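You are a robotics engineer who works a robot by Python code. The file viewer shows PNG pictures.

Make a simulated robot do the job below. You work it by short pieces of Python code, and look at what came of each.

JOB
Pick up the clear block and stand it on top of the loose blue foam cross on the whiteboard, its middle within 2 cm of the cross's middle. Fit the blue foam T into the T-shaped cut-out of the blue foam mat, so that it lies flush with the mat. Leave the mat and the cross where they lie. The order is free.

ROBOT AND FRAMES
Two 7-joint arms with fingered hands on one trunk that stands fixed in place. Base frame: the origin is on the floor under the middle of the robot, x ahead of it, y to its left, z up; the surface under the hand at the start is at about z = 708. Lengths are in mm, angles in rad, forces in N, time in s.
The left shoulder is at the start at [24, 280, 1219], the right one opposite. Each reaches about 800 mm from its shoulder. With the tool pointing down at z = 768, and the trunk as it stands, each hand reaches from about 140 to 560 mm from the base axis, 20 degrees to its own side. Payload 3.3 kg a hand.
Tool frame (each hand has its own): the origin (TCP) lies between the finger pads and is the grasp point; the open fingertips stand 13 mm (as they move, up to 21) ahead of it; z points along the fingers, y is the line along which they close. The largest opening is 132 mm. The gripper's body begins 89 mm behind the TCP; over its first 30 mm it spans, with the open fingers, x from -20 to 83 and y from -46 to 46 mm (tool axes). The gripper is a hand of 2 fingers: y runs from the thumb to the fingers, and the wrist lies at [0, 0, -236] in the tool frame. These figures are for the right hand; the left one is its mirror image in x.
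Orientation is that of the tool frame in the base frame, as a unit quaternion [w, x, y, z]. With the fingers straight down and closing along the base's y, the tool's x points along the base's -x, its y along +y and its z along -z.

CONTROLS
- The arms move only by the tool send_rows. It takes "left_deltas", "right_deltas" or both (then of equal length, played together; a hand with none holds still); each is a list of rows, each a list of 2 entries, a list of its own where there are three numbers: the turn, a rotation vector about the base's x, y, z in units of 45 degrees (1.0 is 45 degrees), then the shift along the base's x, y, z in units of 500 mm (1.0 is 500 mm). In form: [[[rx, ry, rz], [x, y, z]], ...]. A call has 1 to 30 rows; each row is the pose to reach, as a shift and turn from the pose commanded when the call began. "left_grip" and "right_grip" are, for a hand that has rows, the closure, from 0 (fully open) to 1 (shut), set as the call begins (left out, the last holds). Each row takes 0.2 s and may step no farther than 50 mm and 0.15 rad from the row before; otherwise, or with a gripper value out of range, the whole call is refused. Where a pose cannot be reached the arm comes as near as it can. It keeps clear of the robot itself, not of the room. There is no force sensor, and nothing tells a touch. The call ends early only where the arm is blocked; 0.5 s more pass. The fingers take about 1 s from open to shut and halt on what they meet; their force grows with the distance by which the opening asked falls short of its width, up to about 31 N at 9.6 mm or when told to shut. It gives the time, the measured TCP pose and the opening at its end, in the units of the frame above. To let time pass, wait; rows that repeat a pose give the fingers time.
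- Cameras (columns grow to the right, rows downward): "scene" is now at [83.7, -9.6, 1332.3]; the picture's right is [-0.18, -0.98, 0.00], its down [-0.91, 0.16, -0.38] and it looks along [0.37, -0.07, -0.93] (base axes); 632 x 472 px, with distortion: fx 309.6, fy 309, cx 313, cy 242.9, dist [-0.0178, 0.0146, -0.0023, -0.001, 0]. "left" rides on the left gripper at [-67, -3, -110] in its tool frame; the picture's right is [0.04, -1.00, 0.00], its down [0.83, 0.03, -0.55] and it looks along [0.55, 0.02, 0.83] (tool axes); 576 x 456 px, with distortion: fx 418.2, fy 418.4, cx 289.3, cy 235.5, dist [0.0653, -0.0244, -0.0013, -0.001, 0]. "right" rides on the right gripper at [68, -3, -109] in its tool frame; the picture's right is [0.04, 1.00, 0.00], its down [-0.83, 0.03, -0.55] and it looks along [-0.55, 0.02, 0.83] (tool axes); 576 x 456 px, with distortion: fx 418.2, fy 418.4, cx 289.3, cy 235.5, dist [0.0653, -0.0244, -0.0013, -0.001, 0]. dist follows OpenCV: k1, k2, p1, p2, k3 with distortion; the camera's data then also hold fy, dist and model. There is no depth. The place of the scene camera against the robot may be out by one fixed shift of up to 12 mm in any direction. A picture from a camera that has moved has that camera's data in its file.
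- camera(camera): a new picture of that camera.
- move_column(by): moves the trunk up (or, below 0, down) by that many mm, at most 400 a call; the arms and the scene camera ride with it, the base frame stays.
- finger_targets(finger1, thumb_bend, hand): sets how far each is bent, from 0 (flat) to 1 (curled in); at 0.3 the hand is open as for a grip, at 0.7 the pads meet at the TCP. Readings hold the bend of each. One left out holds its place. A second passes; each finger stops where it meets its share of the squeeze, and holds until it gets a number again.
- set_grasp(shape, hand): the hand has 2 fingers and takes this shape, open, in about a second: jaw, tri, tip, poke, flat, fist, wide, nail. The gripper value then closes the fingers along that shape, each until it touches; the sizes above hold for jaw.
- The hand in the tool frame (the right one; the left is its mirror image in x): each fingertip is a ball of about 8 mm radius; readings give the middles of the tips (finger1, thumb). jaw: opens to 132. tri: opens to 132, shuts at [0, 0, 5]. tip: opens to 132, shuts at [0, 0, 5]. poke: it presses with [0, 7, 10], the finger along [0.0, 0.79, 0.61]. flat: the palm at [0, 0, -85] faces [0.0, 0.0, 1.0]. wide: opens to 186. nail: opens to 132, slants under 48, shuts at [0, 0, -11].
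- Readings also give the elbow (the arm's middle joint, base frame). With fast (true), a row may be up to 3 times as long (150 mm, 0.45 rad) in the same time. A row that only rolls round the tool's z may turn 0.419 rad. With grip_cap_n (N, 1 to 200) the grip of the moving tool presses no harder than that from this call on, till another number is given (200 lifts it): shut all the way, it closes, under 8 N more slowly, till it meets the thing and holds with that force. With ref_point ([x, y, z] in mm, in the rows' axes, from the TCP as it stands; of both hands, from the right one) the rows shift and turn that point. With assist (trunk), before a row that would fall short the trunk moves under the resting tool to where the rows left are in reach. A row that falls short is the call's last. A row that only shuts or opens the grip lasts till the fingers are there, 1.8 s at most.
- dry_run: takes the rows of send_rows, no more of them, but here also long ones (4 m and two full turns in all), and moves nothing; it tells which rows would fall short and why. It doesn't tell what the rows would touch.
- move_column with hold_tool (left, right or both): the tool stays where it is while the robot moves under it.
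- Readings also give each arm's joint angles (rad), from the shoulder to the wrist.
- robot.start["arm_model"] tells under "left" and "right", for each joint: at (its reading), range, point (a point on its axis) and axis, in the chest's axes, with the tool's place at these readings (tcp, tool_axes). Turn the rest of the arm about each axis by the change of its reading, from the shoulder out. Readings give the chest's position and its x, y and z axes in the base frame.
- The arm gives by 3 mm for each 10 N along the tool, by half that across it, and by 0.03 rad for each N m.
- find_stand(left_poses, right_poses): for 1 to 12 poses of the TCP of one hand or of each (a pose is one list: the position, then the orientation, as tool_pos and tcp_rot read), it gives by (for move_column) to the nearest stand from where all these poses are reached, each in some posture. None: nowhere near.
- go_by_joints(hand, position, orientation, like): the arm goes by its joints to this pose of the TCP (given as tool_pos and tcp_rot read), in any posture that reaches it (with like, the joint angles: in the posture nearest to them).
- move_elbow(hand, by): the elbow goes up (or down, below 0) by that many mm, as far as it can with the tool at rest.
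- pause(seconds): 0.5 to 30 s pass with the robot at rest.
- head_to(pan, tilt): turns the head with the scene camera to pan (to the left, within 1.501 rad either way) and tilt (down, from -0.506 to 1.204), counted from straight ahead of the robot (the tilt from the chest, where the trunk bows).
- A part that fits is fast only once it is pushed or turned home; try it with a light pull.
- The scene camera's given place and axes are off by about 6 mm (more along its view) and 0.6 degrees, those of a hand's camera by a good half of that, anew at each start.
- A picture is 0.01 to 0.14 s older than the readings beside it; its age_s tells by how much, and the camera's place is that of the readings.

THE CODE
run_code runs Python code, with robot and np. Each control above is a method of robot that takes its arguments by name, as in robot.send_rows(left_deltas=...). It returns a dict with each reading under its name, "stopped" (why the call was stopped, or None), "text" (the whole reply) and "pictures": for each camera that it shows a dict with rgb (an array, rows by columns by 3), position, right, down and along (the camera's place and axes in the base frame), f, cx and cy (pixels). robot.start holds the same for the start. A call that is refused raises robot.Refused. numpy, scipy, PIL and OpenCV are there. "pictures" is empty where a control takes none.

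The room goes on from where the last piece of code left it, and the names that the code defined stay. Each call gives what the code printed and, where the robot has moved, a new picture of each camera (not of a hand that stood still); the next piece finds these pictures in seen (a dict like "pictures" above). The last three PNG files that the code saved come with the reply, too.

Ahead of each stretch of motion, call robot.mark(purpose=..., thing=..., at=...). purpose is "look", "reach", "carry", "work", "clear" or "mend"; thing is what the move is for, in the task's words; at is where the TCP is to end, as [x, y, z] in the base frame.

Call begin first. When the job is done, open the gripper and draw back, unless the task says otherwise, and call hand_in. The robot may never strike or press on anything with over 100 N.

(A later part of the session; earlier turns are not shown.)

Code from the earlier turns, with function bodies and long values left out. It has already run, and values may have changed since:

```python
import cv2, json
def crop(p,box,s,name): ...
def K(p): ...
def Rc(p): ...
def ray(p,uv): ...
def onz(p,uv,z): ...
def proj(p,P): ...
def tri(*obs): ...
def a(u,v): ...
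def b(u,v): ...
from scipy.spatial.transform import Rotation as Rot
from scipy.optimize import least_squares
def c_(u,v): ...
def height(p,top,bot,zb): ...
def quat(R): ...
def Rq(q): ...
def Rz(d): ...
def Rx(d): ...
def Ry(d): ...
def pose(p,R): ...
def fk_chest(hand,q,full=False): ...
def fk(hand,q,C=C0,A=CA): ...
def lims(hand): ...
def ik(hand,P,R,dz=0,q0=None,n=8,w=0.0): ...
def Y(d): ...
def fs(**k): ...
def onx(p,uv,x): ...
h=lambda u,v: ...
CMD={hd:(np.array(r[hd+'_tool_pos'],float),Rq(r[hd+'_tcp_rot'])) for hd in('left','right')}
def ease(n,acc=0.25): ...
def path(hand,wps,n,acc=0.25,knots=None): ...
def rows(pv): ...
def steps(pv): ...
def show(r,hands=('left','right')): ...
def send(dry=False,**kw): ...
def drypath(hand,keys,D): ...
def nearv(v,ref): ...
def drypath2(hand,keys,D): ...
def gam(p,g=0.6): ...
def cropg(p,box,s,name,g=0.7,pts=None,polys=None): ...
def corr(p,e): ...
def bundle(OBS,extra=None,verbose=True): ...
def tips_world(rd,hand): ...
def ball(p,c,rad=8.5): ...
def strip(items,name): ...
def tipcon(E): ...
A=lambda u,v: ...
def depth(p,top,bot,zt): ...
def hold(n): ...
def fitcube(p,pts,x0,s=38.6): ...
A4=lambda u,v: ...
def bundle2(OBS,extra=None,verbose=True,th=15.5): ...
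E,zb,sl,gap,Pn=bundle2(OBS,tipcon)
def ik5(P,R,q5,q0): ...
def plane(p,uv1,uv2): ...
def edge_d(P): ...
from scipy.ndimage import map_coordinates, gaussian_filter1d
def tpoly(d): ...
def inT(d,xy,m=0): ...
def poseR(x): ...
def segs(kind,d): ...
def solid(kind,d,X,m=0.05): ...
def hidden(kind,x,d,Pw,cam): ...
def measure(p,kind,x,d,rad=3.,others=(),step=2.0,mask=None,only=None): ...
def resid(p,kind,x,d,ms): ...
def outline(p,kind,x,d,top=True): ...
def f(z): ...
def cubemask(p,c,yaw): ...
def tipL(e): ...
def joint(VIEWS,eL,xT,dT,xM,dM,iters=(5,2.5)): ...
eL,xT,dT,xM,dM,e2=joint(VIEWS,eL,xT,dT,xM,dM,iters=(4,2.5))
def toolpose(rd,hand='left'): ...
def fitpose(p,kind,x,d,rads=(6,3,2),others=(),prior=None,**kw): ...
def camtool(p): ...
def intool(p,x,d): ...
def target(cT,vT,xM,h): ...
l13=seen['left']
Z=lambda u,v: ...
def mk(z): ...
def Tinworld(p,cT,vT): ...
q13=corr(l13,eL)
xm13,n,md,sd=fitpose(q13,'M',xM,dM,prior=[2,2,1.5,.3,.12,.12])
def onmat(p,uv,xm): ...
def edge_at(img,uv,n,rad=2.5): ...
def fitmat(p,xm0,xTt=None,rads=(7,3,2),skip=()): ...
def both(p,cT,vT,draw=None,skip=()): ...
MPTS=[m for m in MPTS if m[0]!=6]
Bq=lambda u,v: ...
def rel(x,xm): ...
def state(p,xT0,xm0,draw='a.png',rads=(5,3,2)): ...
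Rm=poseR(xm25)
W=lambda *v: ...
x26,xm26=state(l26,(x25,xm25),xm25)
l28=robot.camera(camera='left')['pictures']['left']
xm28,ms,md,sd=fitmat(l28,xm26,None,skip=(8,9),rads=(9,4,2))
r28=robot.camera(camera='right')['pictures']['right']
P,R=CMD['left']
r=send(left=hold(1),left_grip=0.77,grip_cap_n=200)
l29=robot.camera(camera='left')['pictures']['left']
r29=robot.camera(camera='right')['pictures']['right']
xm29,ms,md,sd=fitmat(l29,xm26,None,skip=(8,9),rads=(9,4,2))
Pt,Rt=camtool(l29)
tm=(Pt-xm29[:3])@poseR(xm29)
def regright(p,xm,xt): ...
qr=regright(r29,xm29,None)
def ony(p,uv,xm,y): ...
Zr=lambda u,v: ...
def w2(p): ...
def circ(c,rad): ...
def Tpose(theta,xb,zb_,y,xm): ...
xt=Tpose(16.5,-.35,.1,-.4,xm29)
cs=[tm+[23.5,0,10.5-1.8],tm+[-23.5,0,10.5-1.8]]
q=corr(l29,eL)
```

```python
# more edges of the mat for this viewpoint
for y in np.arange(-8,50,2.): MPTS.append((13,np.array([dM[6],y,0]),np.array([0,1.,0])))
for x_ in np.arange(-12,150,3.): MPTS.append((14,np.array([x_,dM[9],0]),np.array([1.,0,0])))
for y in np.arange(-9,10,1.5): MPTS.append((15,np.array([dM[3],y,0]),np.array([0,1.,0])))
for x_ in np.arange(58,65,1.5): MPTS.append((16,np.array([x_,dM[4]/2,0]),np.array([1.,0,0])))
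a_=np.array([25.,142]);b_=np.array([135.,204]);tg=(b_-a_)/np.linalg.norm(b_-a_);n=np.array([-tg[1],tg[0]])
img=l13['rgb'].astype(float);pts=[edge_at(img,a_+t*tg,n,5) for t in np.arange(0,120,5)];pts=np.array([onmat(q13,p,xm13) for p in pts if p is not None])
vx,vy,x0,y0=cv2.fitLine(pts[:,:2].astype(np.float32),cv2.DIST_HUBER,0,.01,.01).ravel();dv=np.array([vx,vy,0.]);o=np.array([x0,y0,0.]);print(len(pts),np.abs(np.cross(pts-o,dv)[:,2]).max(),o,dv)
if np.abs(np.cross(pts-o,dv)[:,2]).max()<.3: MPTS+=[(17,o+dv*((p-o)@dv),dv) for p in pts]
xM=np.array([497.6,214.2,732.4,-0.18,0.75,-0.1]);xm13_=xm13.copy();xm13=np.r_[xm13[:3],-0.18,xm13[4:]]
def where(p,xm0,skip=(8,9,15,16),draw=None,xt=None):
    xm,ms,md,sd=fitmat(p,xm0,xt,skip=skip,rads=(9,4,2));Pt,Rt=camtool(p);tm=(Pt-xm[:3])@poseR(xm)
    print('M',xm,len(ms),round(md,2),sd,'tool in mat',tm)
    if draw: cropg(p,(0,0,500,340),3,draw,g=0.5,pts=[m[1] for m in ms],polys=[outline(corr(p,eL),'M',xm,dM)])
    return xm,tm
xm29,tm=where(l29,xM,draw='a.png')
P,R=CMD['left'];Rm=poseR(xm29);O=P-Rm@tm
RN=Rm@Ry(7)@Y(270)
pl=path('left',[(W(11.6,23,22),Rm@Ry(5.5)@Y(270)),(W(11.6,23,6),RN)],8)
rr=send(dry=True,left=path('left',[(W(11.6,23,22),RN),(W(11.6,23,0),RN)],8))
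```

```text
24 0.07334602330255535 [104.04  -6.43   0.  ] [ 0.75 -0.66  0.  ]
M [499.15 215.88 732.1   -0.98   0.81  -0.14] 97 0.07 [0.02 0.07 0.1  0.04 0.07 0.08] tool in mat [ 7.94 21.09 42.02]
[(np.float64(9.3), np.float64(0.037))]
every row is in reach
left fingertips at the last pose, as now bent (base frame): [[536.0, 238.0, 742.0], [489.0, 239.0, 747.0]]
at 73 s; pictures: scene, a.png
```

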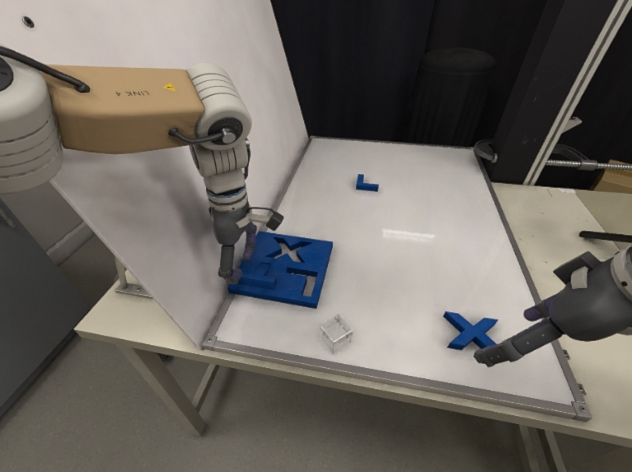

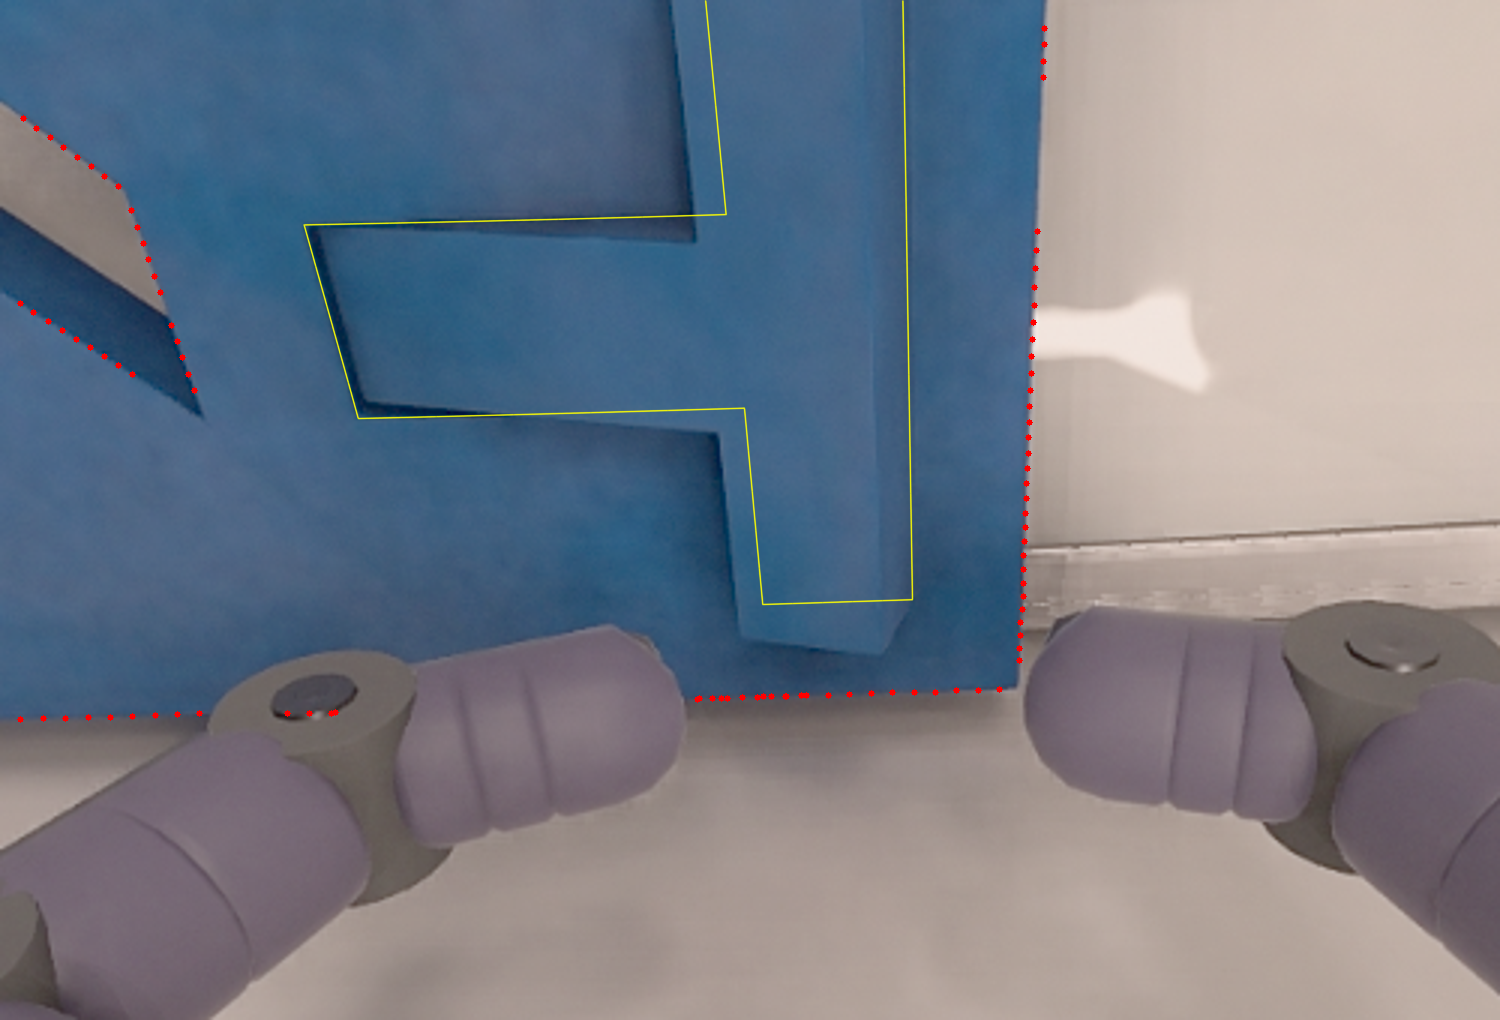

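```python
xM=xm29.copy();xm13=np.r_[xm13[:3],xM[3],xm13[4:]]
robot.mark(purpose='mend',thing='blue foam T',at=[float(v) for v in W(11.6,23,2)])
r=send(left=pl)
l30=robot.camera(camera='left')['pictures']['left'];R30=r
xm30,tm=where(l30,xM)
r30=robot.camera(camera='right')['pictures']['right']
cropg(r30,(370,280,500,410),9,'b.png',g=0.6)
cropg(l30,(60,0,500,340),3,'a.png',g=0.5)
```

```text
t 76.1 stopped None
left [511.2, 238.9, 740.7] err [-1.57 -0.87  1.06] rot err deg [-0.06 -0.2  -0.04] w 31.5 
   elbow [327.9, 272.3, 1074.7] q [1.829, 0.038, -2.321, 0.709, -1.295, 0.724, 2.217] tips [[0.5, 23.4, -10.6], [0.1, -23.2, -11.9]]
M [498.68 215.76 732.1   -1.05   0.76  -0.07] 69 0.06 [0.49 1.46 1.72 0.06 0.12 0.08] tool in mat [11.71 23.77  7.  ]
at 76 s; pictures: scene, left, b.png, a.png
```

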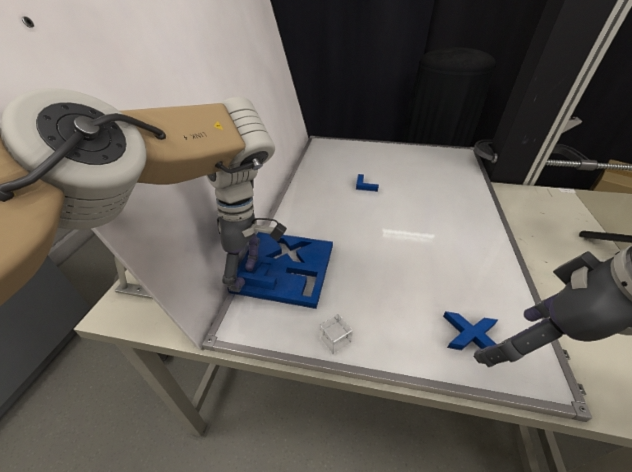

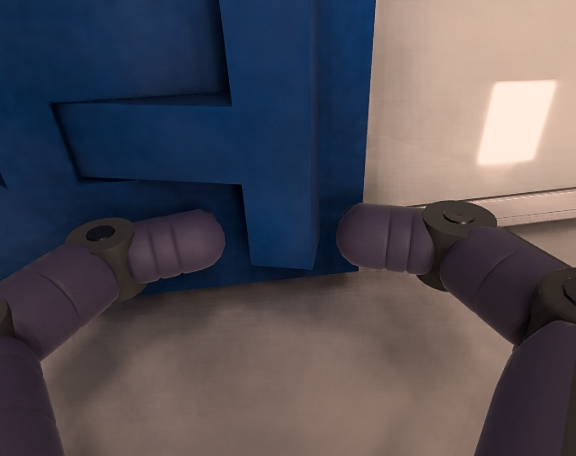

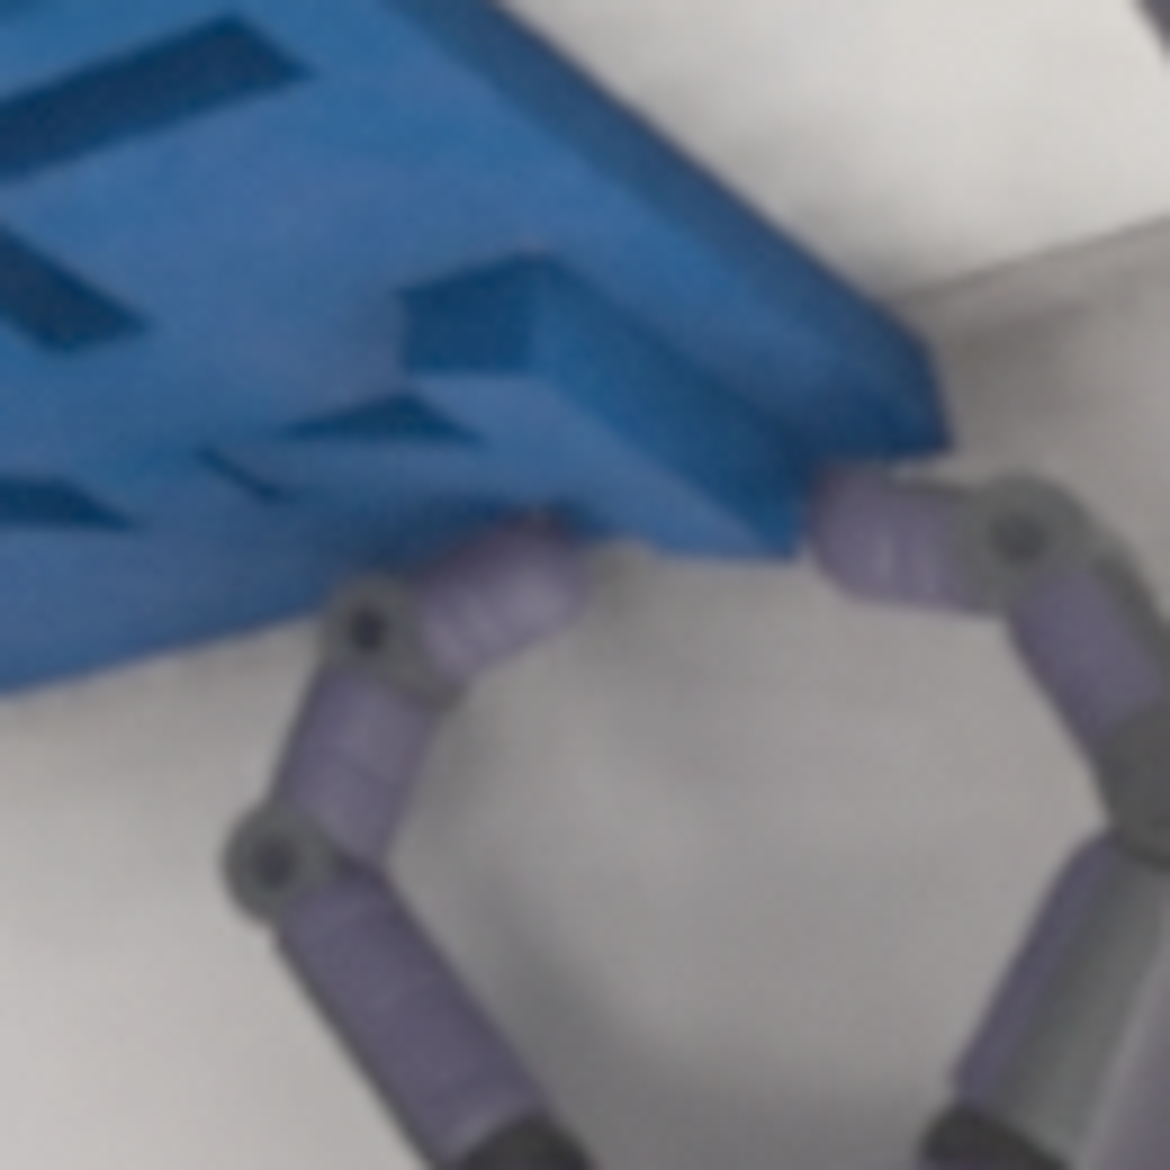

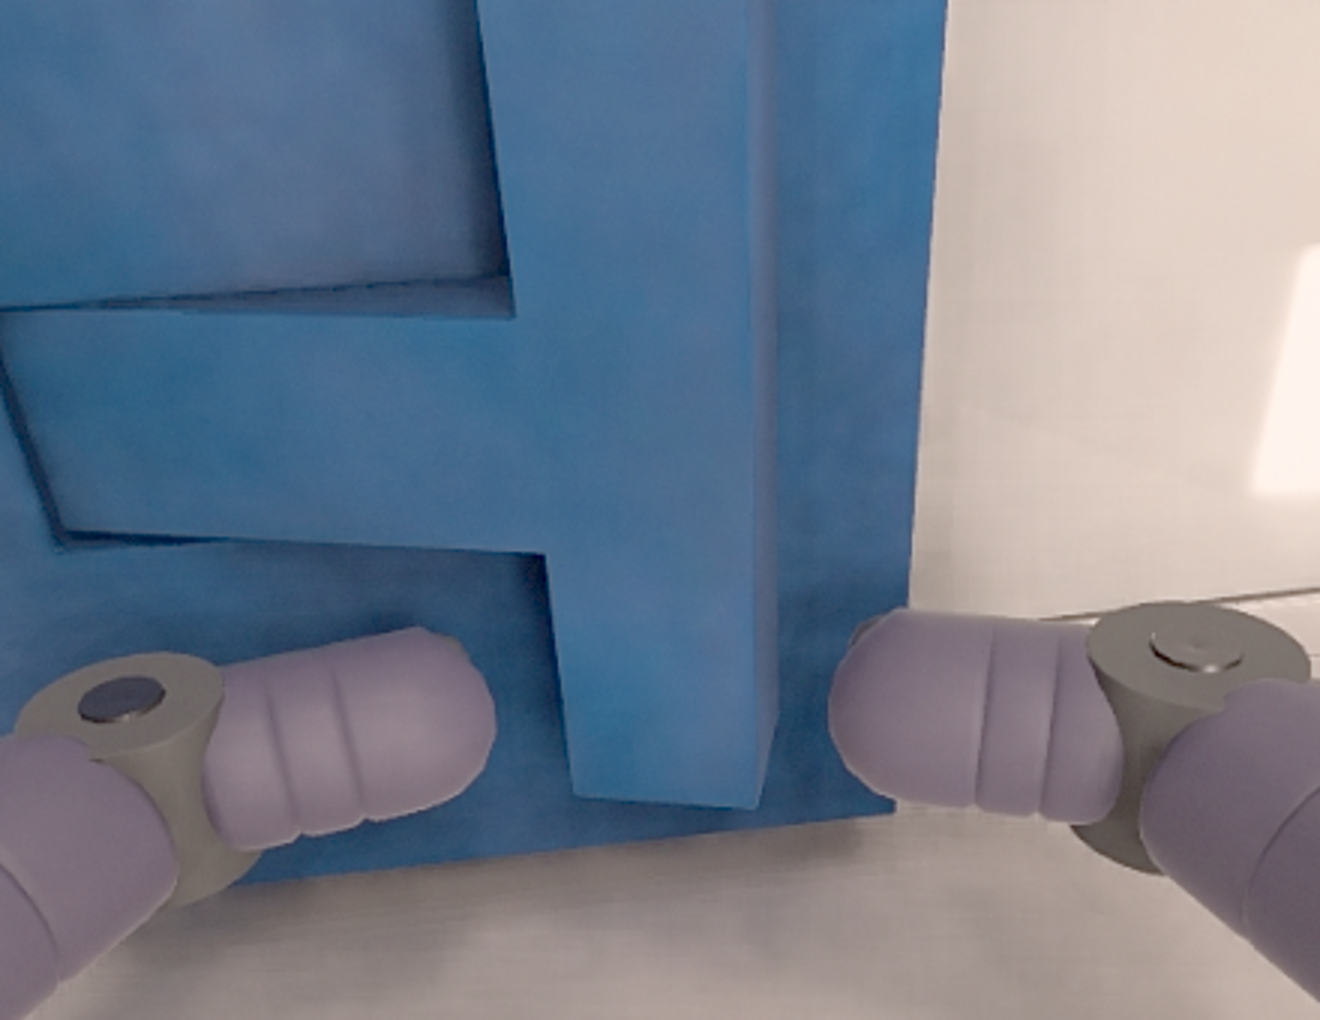

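```python
INW={8:(0,1,0),9:(0,1,0),15:(-1,0,0),16:(0,-1,0),18:(-1,0,0)}
for y in np.arange(-36,-12,2.): MPTS.append((18,np.array([dM[2],y,0]),np.array([0,1.,0])))
def edge_pol(img,uv,n,rad):
    ss=np.arange(-rad-2,rad+2.01,.25);tg=np.array([n[1],-n[0]])
    Q=uv+ss[:,None,None]*n+np.arange(-2,2.1,1)[None,:,None]*tg
    pr=map_coordinates(img[...,2],[Q[...,1],Q[...,0]],order=1,mode='nearest').mean(1)
    g=-gaussian_filter1d(pr,2,order=1)*4;k=8+np.argmax(g[8:-8])
    if g[k]<4 or k in(8,len(ss)-9): return None
    return uv+(ss[k]+.125*(g[k-1]-g[k+1])/(g[k-1]-2*g[k]+g[k+1]))*n
def fitmat(p,xm0,xTt=None,rads=(7,3,2),skip=()):
    q=corr(p,eL);img=p['rgb'].astype(float);xm=np.array(xm0,float)
    for it,rad in enumerate(rads):
        R=poseR(xm);ms=[]
        for j,P,dv in MPTS:
            if j in skip: continue
            Pw=xm[:3]+R@P
            if xTt is not None and hidden('T',xTt,dT,Pw[None],q['position'])[0]: continue
            uv,uv2=proj(q,[Pw,Pw+R@dv]);tg=(uv2-uv)/np.linalg.norm(uv2-uv);n=np.array([-tg[1],tg[0]])
            if not(4<uv[0]<571 and 4<uv[1]<451): continue
            pa=img[max(int(uv[1])-5,0):int(uv[1])+6,max(int(uv[0])-5,0):int(uv[0])+6].reshape(-1,3)
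            if j in INW:
                if (proj(q,Pw+R@np.array(INW[j],float))[0]-uv)@n<0: n=-n
                m=edge_pol(img,uv,n,rad)
            else:
                if (pa[:,2]>1.8*pa[:,0]+3).mean()<.05 or((pa[:,0]>30)&(pa[:,0]<80)&(pa[:,2]>pa[:,1]+4)&(pa[:,0]>pa[:,1]+3)).mean()>.15: continue
                m=edge_at(img,uv,n,rad)
            if m is not None: ms.append((P,m,n,j))
        Pm=np.array([m[0] for m in ms]);U=np.array([m[1] for m in ms]);N=np.array([m[2] for m in ms])
        s=least_squares(lambda z:np.r_[((proj(q,Pm@poseR(z).T+z[:3])-U)*N).sum(1)/.25,(z-np.r_[xM[:3],xm13[3:]])/[3,3,2,.4,.12,.12]],xm,loss='soft_l1' if it==0 else 'cauchy');xm=s.x
    return xm,ms,np.median(abs(s.fun))*.25,np.sqrt(np.diag(np.linalg.inv(s.jac.T@s.jac)))
xm30,tm=where(l30,xM,skip=(8,18),draw='a.png')
q=corr(l30,eL)
x30,n,md,sd=fitpose(q,'T',Tpose(16.5,-.35,.1,-.4,xm30),dT,rads=(3,2),others=[('M',xm30,dM)],prior=[.5,.5,.5,.5,.5,.5],only=range(8));print(n,md,rel(x30,xm30)[[0,3,6,7,8,11,15]])
cropg(l30,(0,0,500,340),3,'b.png',g=0.5,polys=[outline(q,'T',x30,dT)])
```

```text
M [498.71 215.37 732.21  -1.03   1.11  -0.08] 108 0.1 [0.03 0.05 0.07 0.07 0.05 0.09] tool in mat [11.68 24.19  6.73]
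113 0.2801155737185332 [[  4.17 -37.23  17.32]
 [ 66.05 -10.49  -2.11]
 [ 21.82  36.93  10.97]
 [  4.23  37.01  16.4 ]
 [ -0.7  -37.42   1.56]
 [ 61.19 -10.69 -17.87]
 [ -0.64  36.82   0.64]]
at 76 s; pictures: a.png, b.png
```

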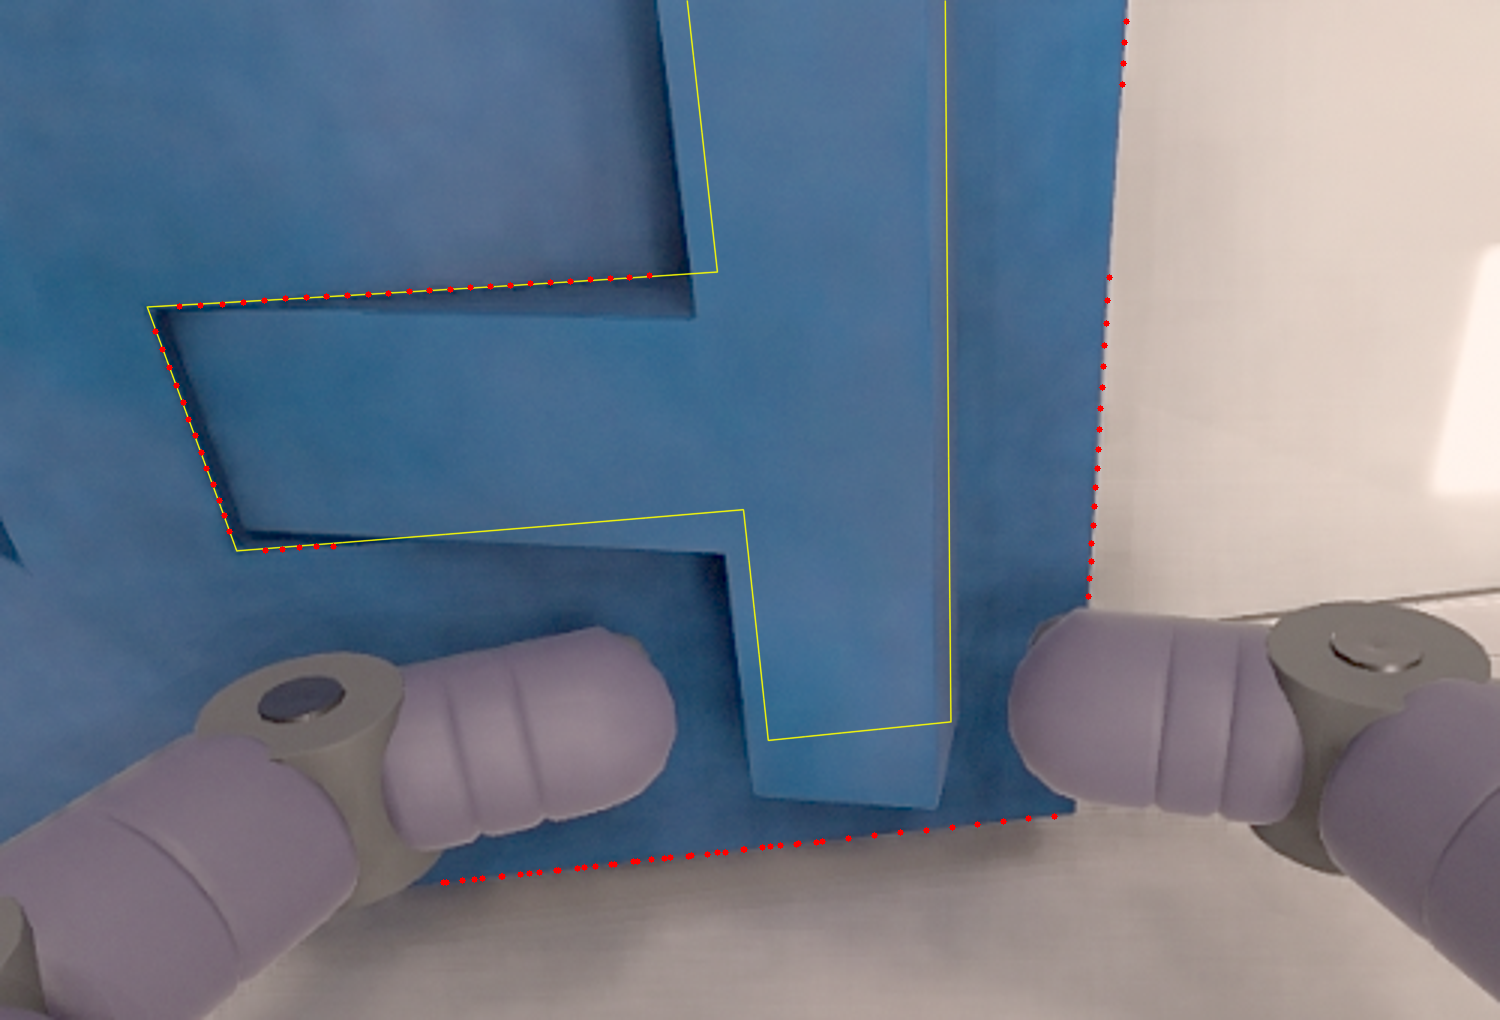

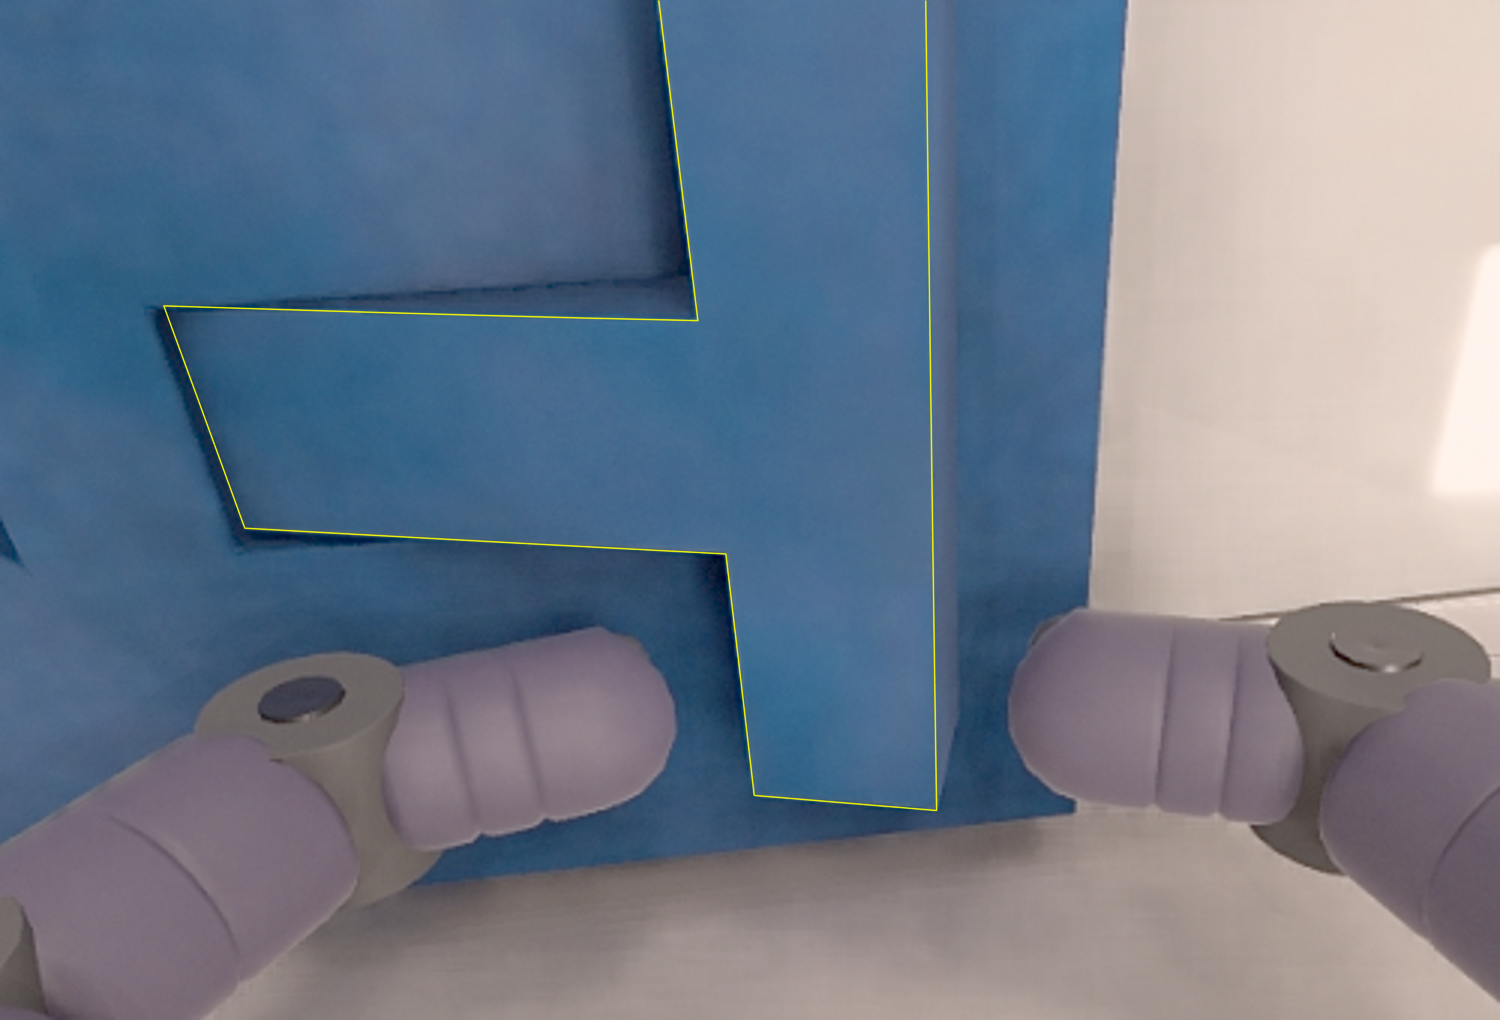

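```python
P,R=CMD['left'];Rm=poseR(xm30)
robot.mark(purpose='mend',thing='blue foam T',at=[float(v) for v in P+Rm@[0,-1,-4.5]])
r=send(left=path('left',[(P+Rm@[0,-1.0,-4.5],R)],3,acc=0))
l31=robot.camera(camera='left')['pictures']['left']
xm31,tm=where(l31,xM,skip=(8,18))
r=send(left=hold(1),left_grip=1.0,grip_cap_n=5);print(r['left_bend'])
l32=robot.camera(camera='left')['pictures']['left'];R32=r
xm32,tm=where(l32,xM,skip=(8,18))
r32=robot.camera(camera='right')['pictures']['right']
cropg(r32,(370,280,500,410),9,'b.png',g=0.6)
cropg(l32,(0,0,500,340),3,'a.png',g=0.5)
```

```text
t 77.2 stopped None
left [512.5, 237.9, 734.2] err [-0.26 -0.96 -0.92] rot err deg [-0.15  0.04 -0.19] w 31.5 
   elbow [330.7, 266.0, 1072.7] q [1.813, 0.023, -2.337, 0.684, -1.285, 0.74, 2.217] tips [[0.5, 23.4, -10.6], [0.1, -23.2, -11.9]]
M [499.36 215.93 731.85  -1.13   1.01  -0.28] 118 0.11 [0.03 0.05 0.07 0.05 0.04 0.08] tool in mat [11.84 21.99  1.51]
t 78.4 stopped None
left [512.6, 237.9, 734.5] err [-0.16 -0.96 -0.62] rot err deg [-0.06 -0.04 -0.04] w 15.1 
   elbow [330.7, 266.0, 1072.7] q [1.813, 0.023, -2.337, 0.684, -1.286, 0.74, 2.217] tips [[-0.2, 13.0, -10.6], [-0.5, -18.3, -11.9]]
[0.72, 0.53]
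M [499.54 215.81 732.35  -1.03   0.65  -0.15] 106 0.08 [0.02 0.04 0.07 0.05 0.04 0.09] tool in mat [11.92 22.09  1.38]
at 78 s; pictures: scene, left, b.png, a.png
```

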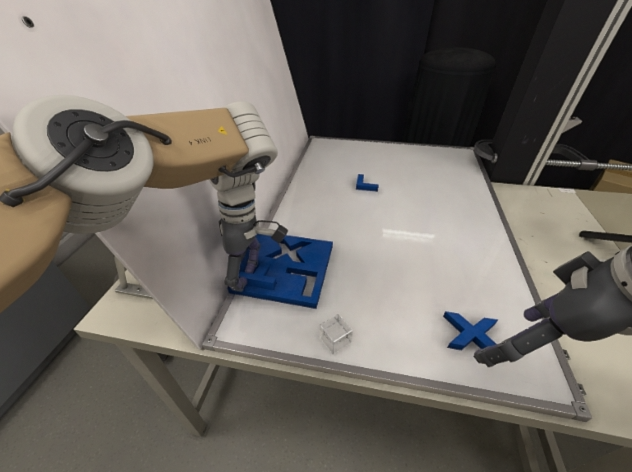

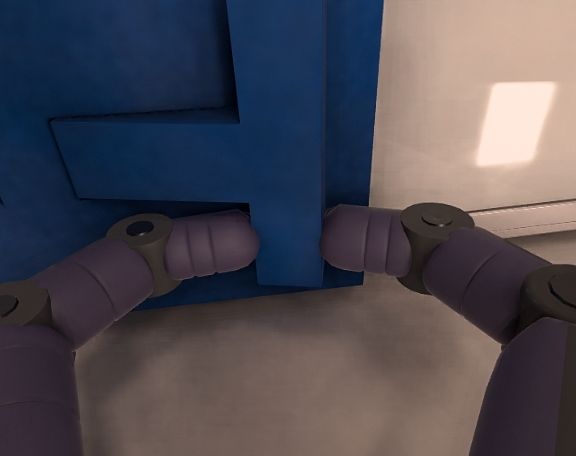

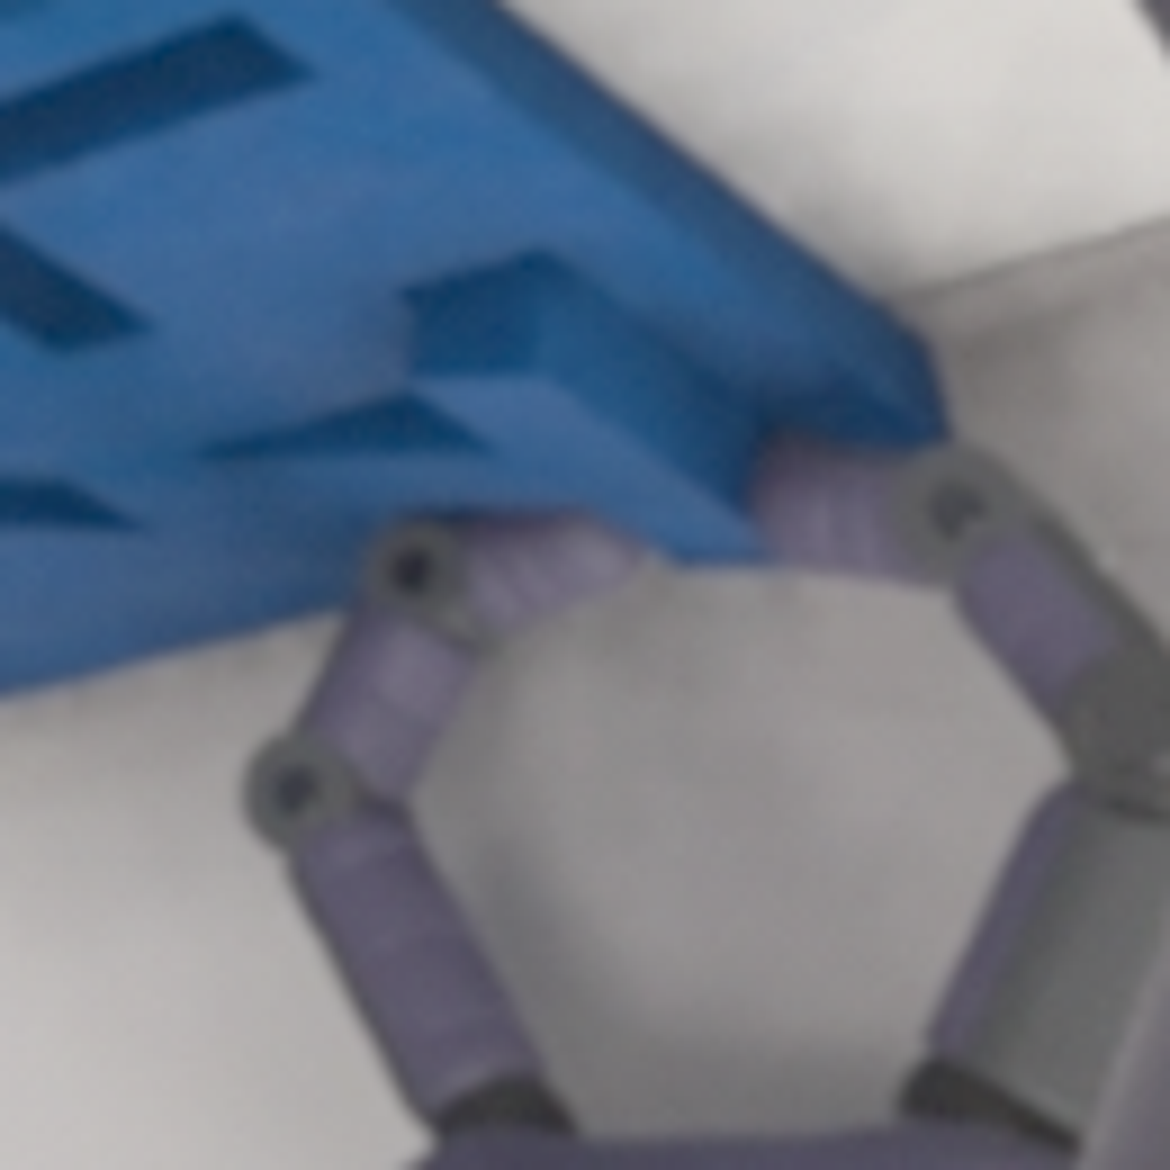

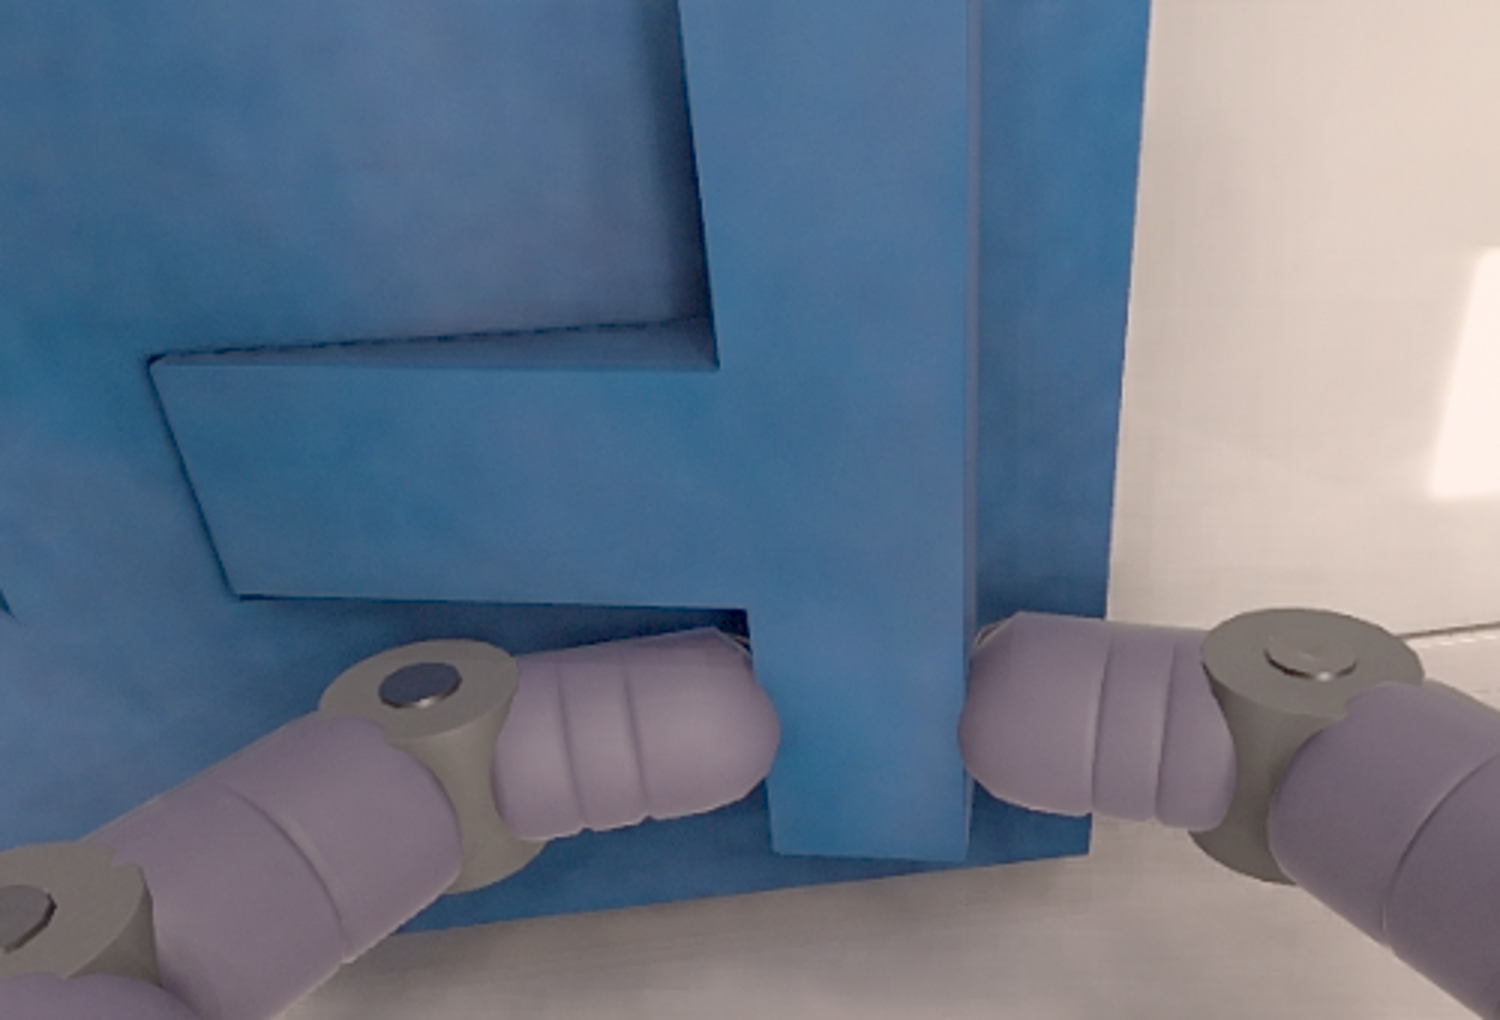

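```python
def Tfit(p,x0,xm,draw=None,rads=(7,4,2),prior=[1,.7,1,.5,1,2]):
    q=corr(p,eL)
    x,n,md,sd=fitpose(q,'T',x0,dT,rads=rads,others=[('M',xm,dM)],prior=prior,only=range(8))
    V=rel(x,xm);e=Rot.from_matrix(poseR(xm).T@poseR(x)).as_euler('ZXY',degrees=True)
    print('T n',n,round(md,2),'yaw,roll,pitch',e,'sd',sd,'\n bottom: outer near',V[8],'outer far',V[15],'\n   tip',V[11],V[12],'inner',V[9],V[14])
    if draw: cropg(p,(0,0,500,340),3,draw,g=0.5,polys=[outline(q,'T',x,dT),outline(q,'M',xm,dM)])
    return x,e
x32,e=Tfit(l32,Tpose(13.8,-.7,.8,-.2,xm32),xm32,'a.png')
cT,vT=intool(l32,x32,dT);print(cT,vT)
```

```text
T n 102 0.15 yaw,roll,pitch [-0.02  0.22 14.39] sd [0.02 0.04 0.11 0.04 0.13 0.08] 
 bottom: outer near [ -1.28 -37.2    0.55] outer far [-1.25 37.05  0.83] 
   tip [ 61.44 -10.14 -15.44] [ 61.45  10.19 -15.37] inner [ 16.55 -37.19  -4.03] [16.58 37.06 -3.75]
[-22.16  21.23  -9.84] [7.57 0.19 0.03]
at 78 s; pictures: a.png
```

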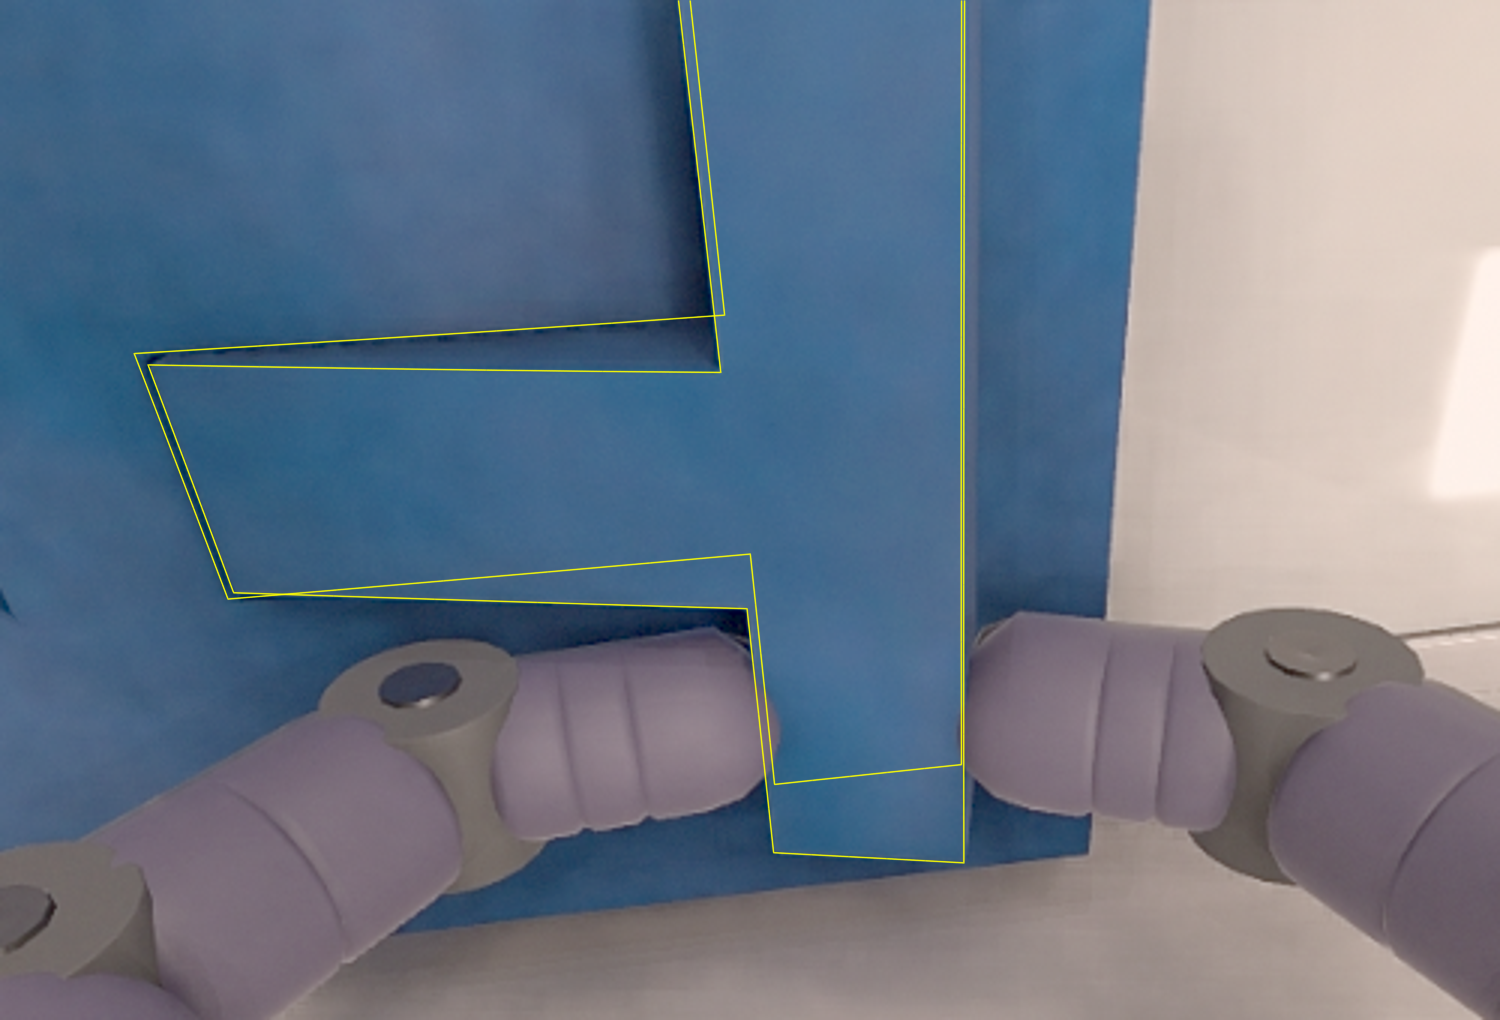

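```python
def swing(piv,tm,Rm,ang,shift,n):
    """turn the hand about a line along the mat's y through piv (mat frame) and shift it"""
    P,R=CMD['left'];O=P-Rm@tm;s=ease(n,.3);ps=[];vs=[]
    for k in s:
        Rl=Ry(ang*k);ps.append(O+Rm@(piv+Rl@(tm-piv)+np.array(shift)*min(1,2*k))-P);vs.append(Rot.from_matrix(Rm@Rl@Rm.T).as_rotvec())
    return np.array(ps),np.array(vs)
pl=swing(np.array([-1.27,0,.5]),tm,poseR(xm32),-12,[0.2,0,1.2],9);print(steps(pl))
robot.mark(purpose='mend',thing='blue foam T',at=[float(v) for v in CMD['left'][0]+pl[0][-1]])
r=send(left=pl)
l33=robot.camera(camera='left')['pictures']['left'];R33=r
xt=Tinworld(l33,cT,vT)
xm33,tm=where(l33,xM,skip=(8,18),xt=xt,draw='c.png')
x33,e=Tfit(l33,xt,xm33,'a.png');print(intool(l33,x33,dT))
r33=robot.camera(camera='right')['pictures']['right']
cropg(r33,(370,280,500,410),9,'b.png',g=0.6)
```

```text
(np.float64(0.8), np.float64(0.033))
t 80.4 stopped stopped in row 8 (left hand): the arm was blocked; the commanded pose is now the measured one
left [509.1, 234.6, 739.8] err [-3.38 -4.22  0.76] rot err deg [ 0.34  2.96 -0.28] w 14.1 
   elbow [320.3, 333.7, 1087.6] q [1.855, 0.274, -2.04, 1.14, -1.251, 0.302, 2.428] tips [[0.3, 14.4, -11.1], [0.7, -16.6, -10.9]]
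time: 80.4
left_tool_pos: [509.1, 234.6, 739.8]
left_tcp_rot: [0.007, 0.715, 0.699, 0.02]
left_gripper_width: 14.1
left_shape: nail
left_bend: [0.72, 0.54]
left_fingertips: [[0.3, 14.4, -11.1], [0.7, -16.6, -10.9]]
left_joint angles: [1.855, 0.274, -2.04, 1.14, -1.251, 0.302, 2.428]
left_elbow: [320.3, 333.7, 1087.6]
right_tool_pos: [382.2, -172.0, 866.0]
right_tcp_rot: [0.162, -0.375, 0.91, 0.066]
right_gripper_width: 83.0
right_shape: jaw
right_bend: [0.44, 0.45]
right_fingertips: [[-0.3, 51.1, 4.2], [-0.3, -51.1, 4.2]]
right_joint angles: [1.981, 0.66, -1.47, 2.21, -1.414, 0.127, 0.826]
right_elbow: [273.6, -437.6, 1125.6]
left joints allow a turn about the tool's z of: [5.76, -0.698]
trunk travel left (down, up): [-329.0, 432.0]
chest position: [19.1, -4.6, 1046.9]
chest axes: [[0.996, 0.0006, -0.0897], [-0.0002, 1.0, 0.0047], [0.0897, -0.0046, 0.996]]
head pan, tilt: [0.202, 0.723]
stopped in row 8 (left hand): the arm was blocked; the commanded pose is now the measured one
M [499.42 210.45 733.1   -0.36   1.16  -0.09] 79 0.11 [0.02 0.06 0.12 0.06 0.07 0.09] tool in mat [10.93 23.08  7.29]
T n 80 0.16 yaw,roll,pitch [-0.58  1.38  4.77] sd [0.02 0.05 0.14 0.04 0.18 0.11] 
 bottom: outer near [ -2.02 -35.83   2.79] outer far [-1.27 38.4   4.57] 
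   tip [62.77 -9.34 -1.94] [62.97 10.99 -1.45] inner [ 16.33 -35.98   1.26] [17.08 38.25  3.04]
(array([-22.1 ,  21.76,  -9.29]), array([ 7.  ,  1.39, -0.29]))
at 80 s; pictures: scene, left, c.png, a.png, b.png
```

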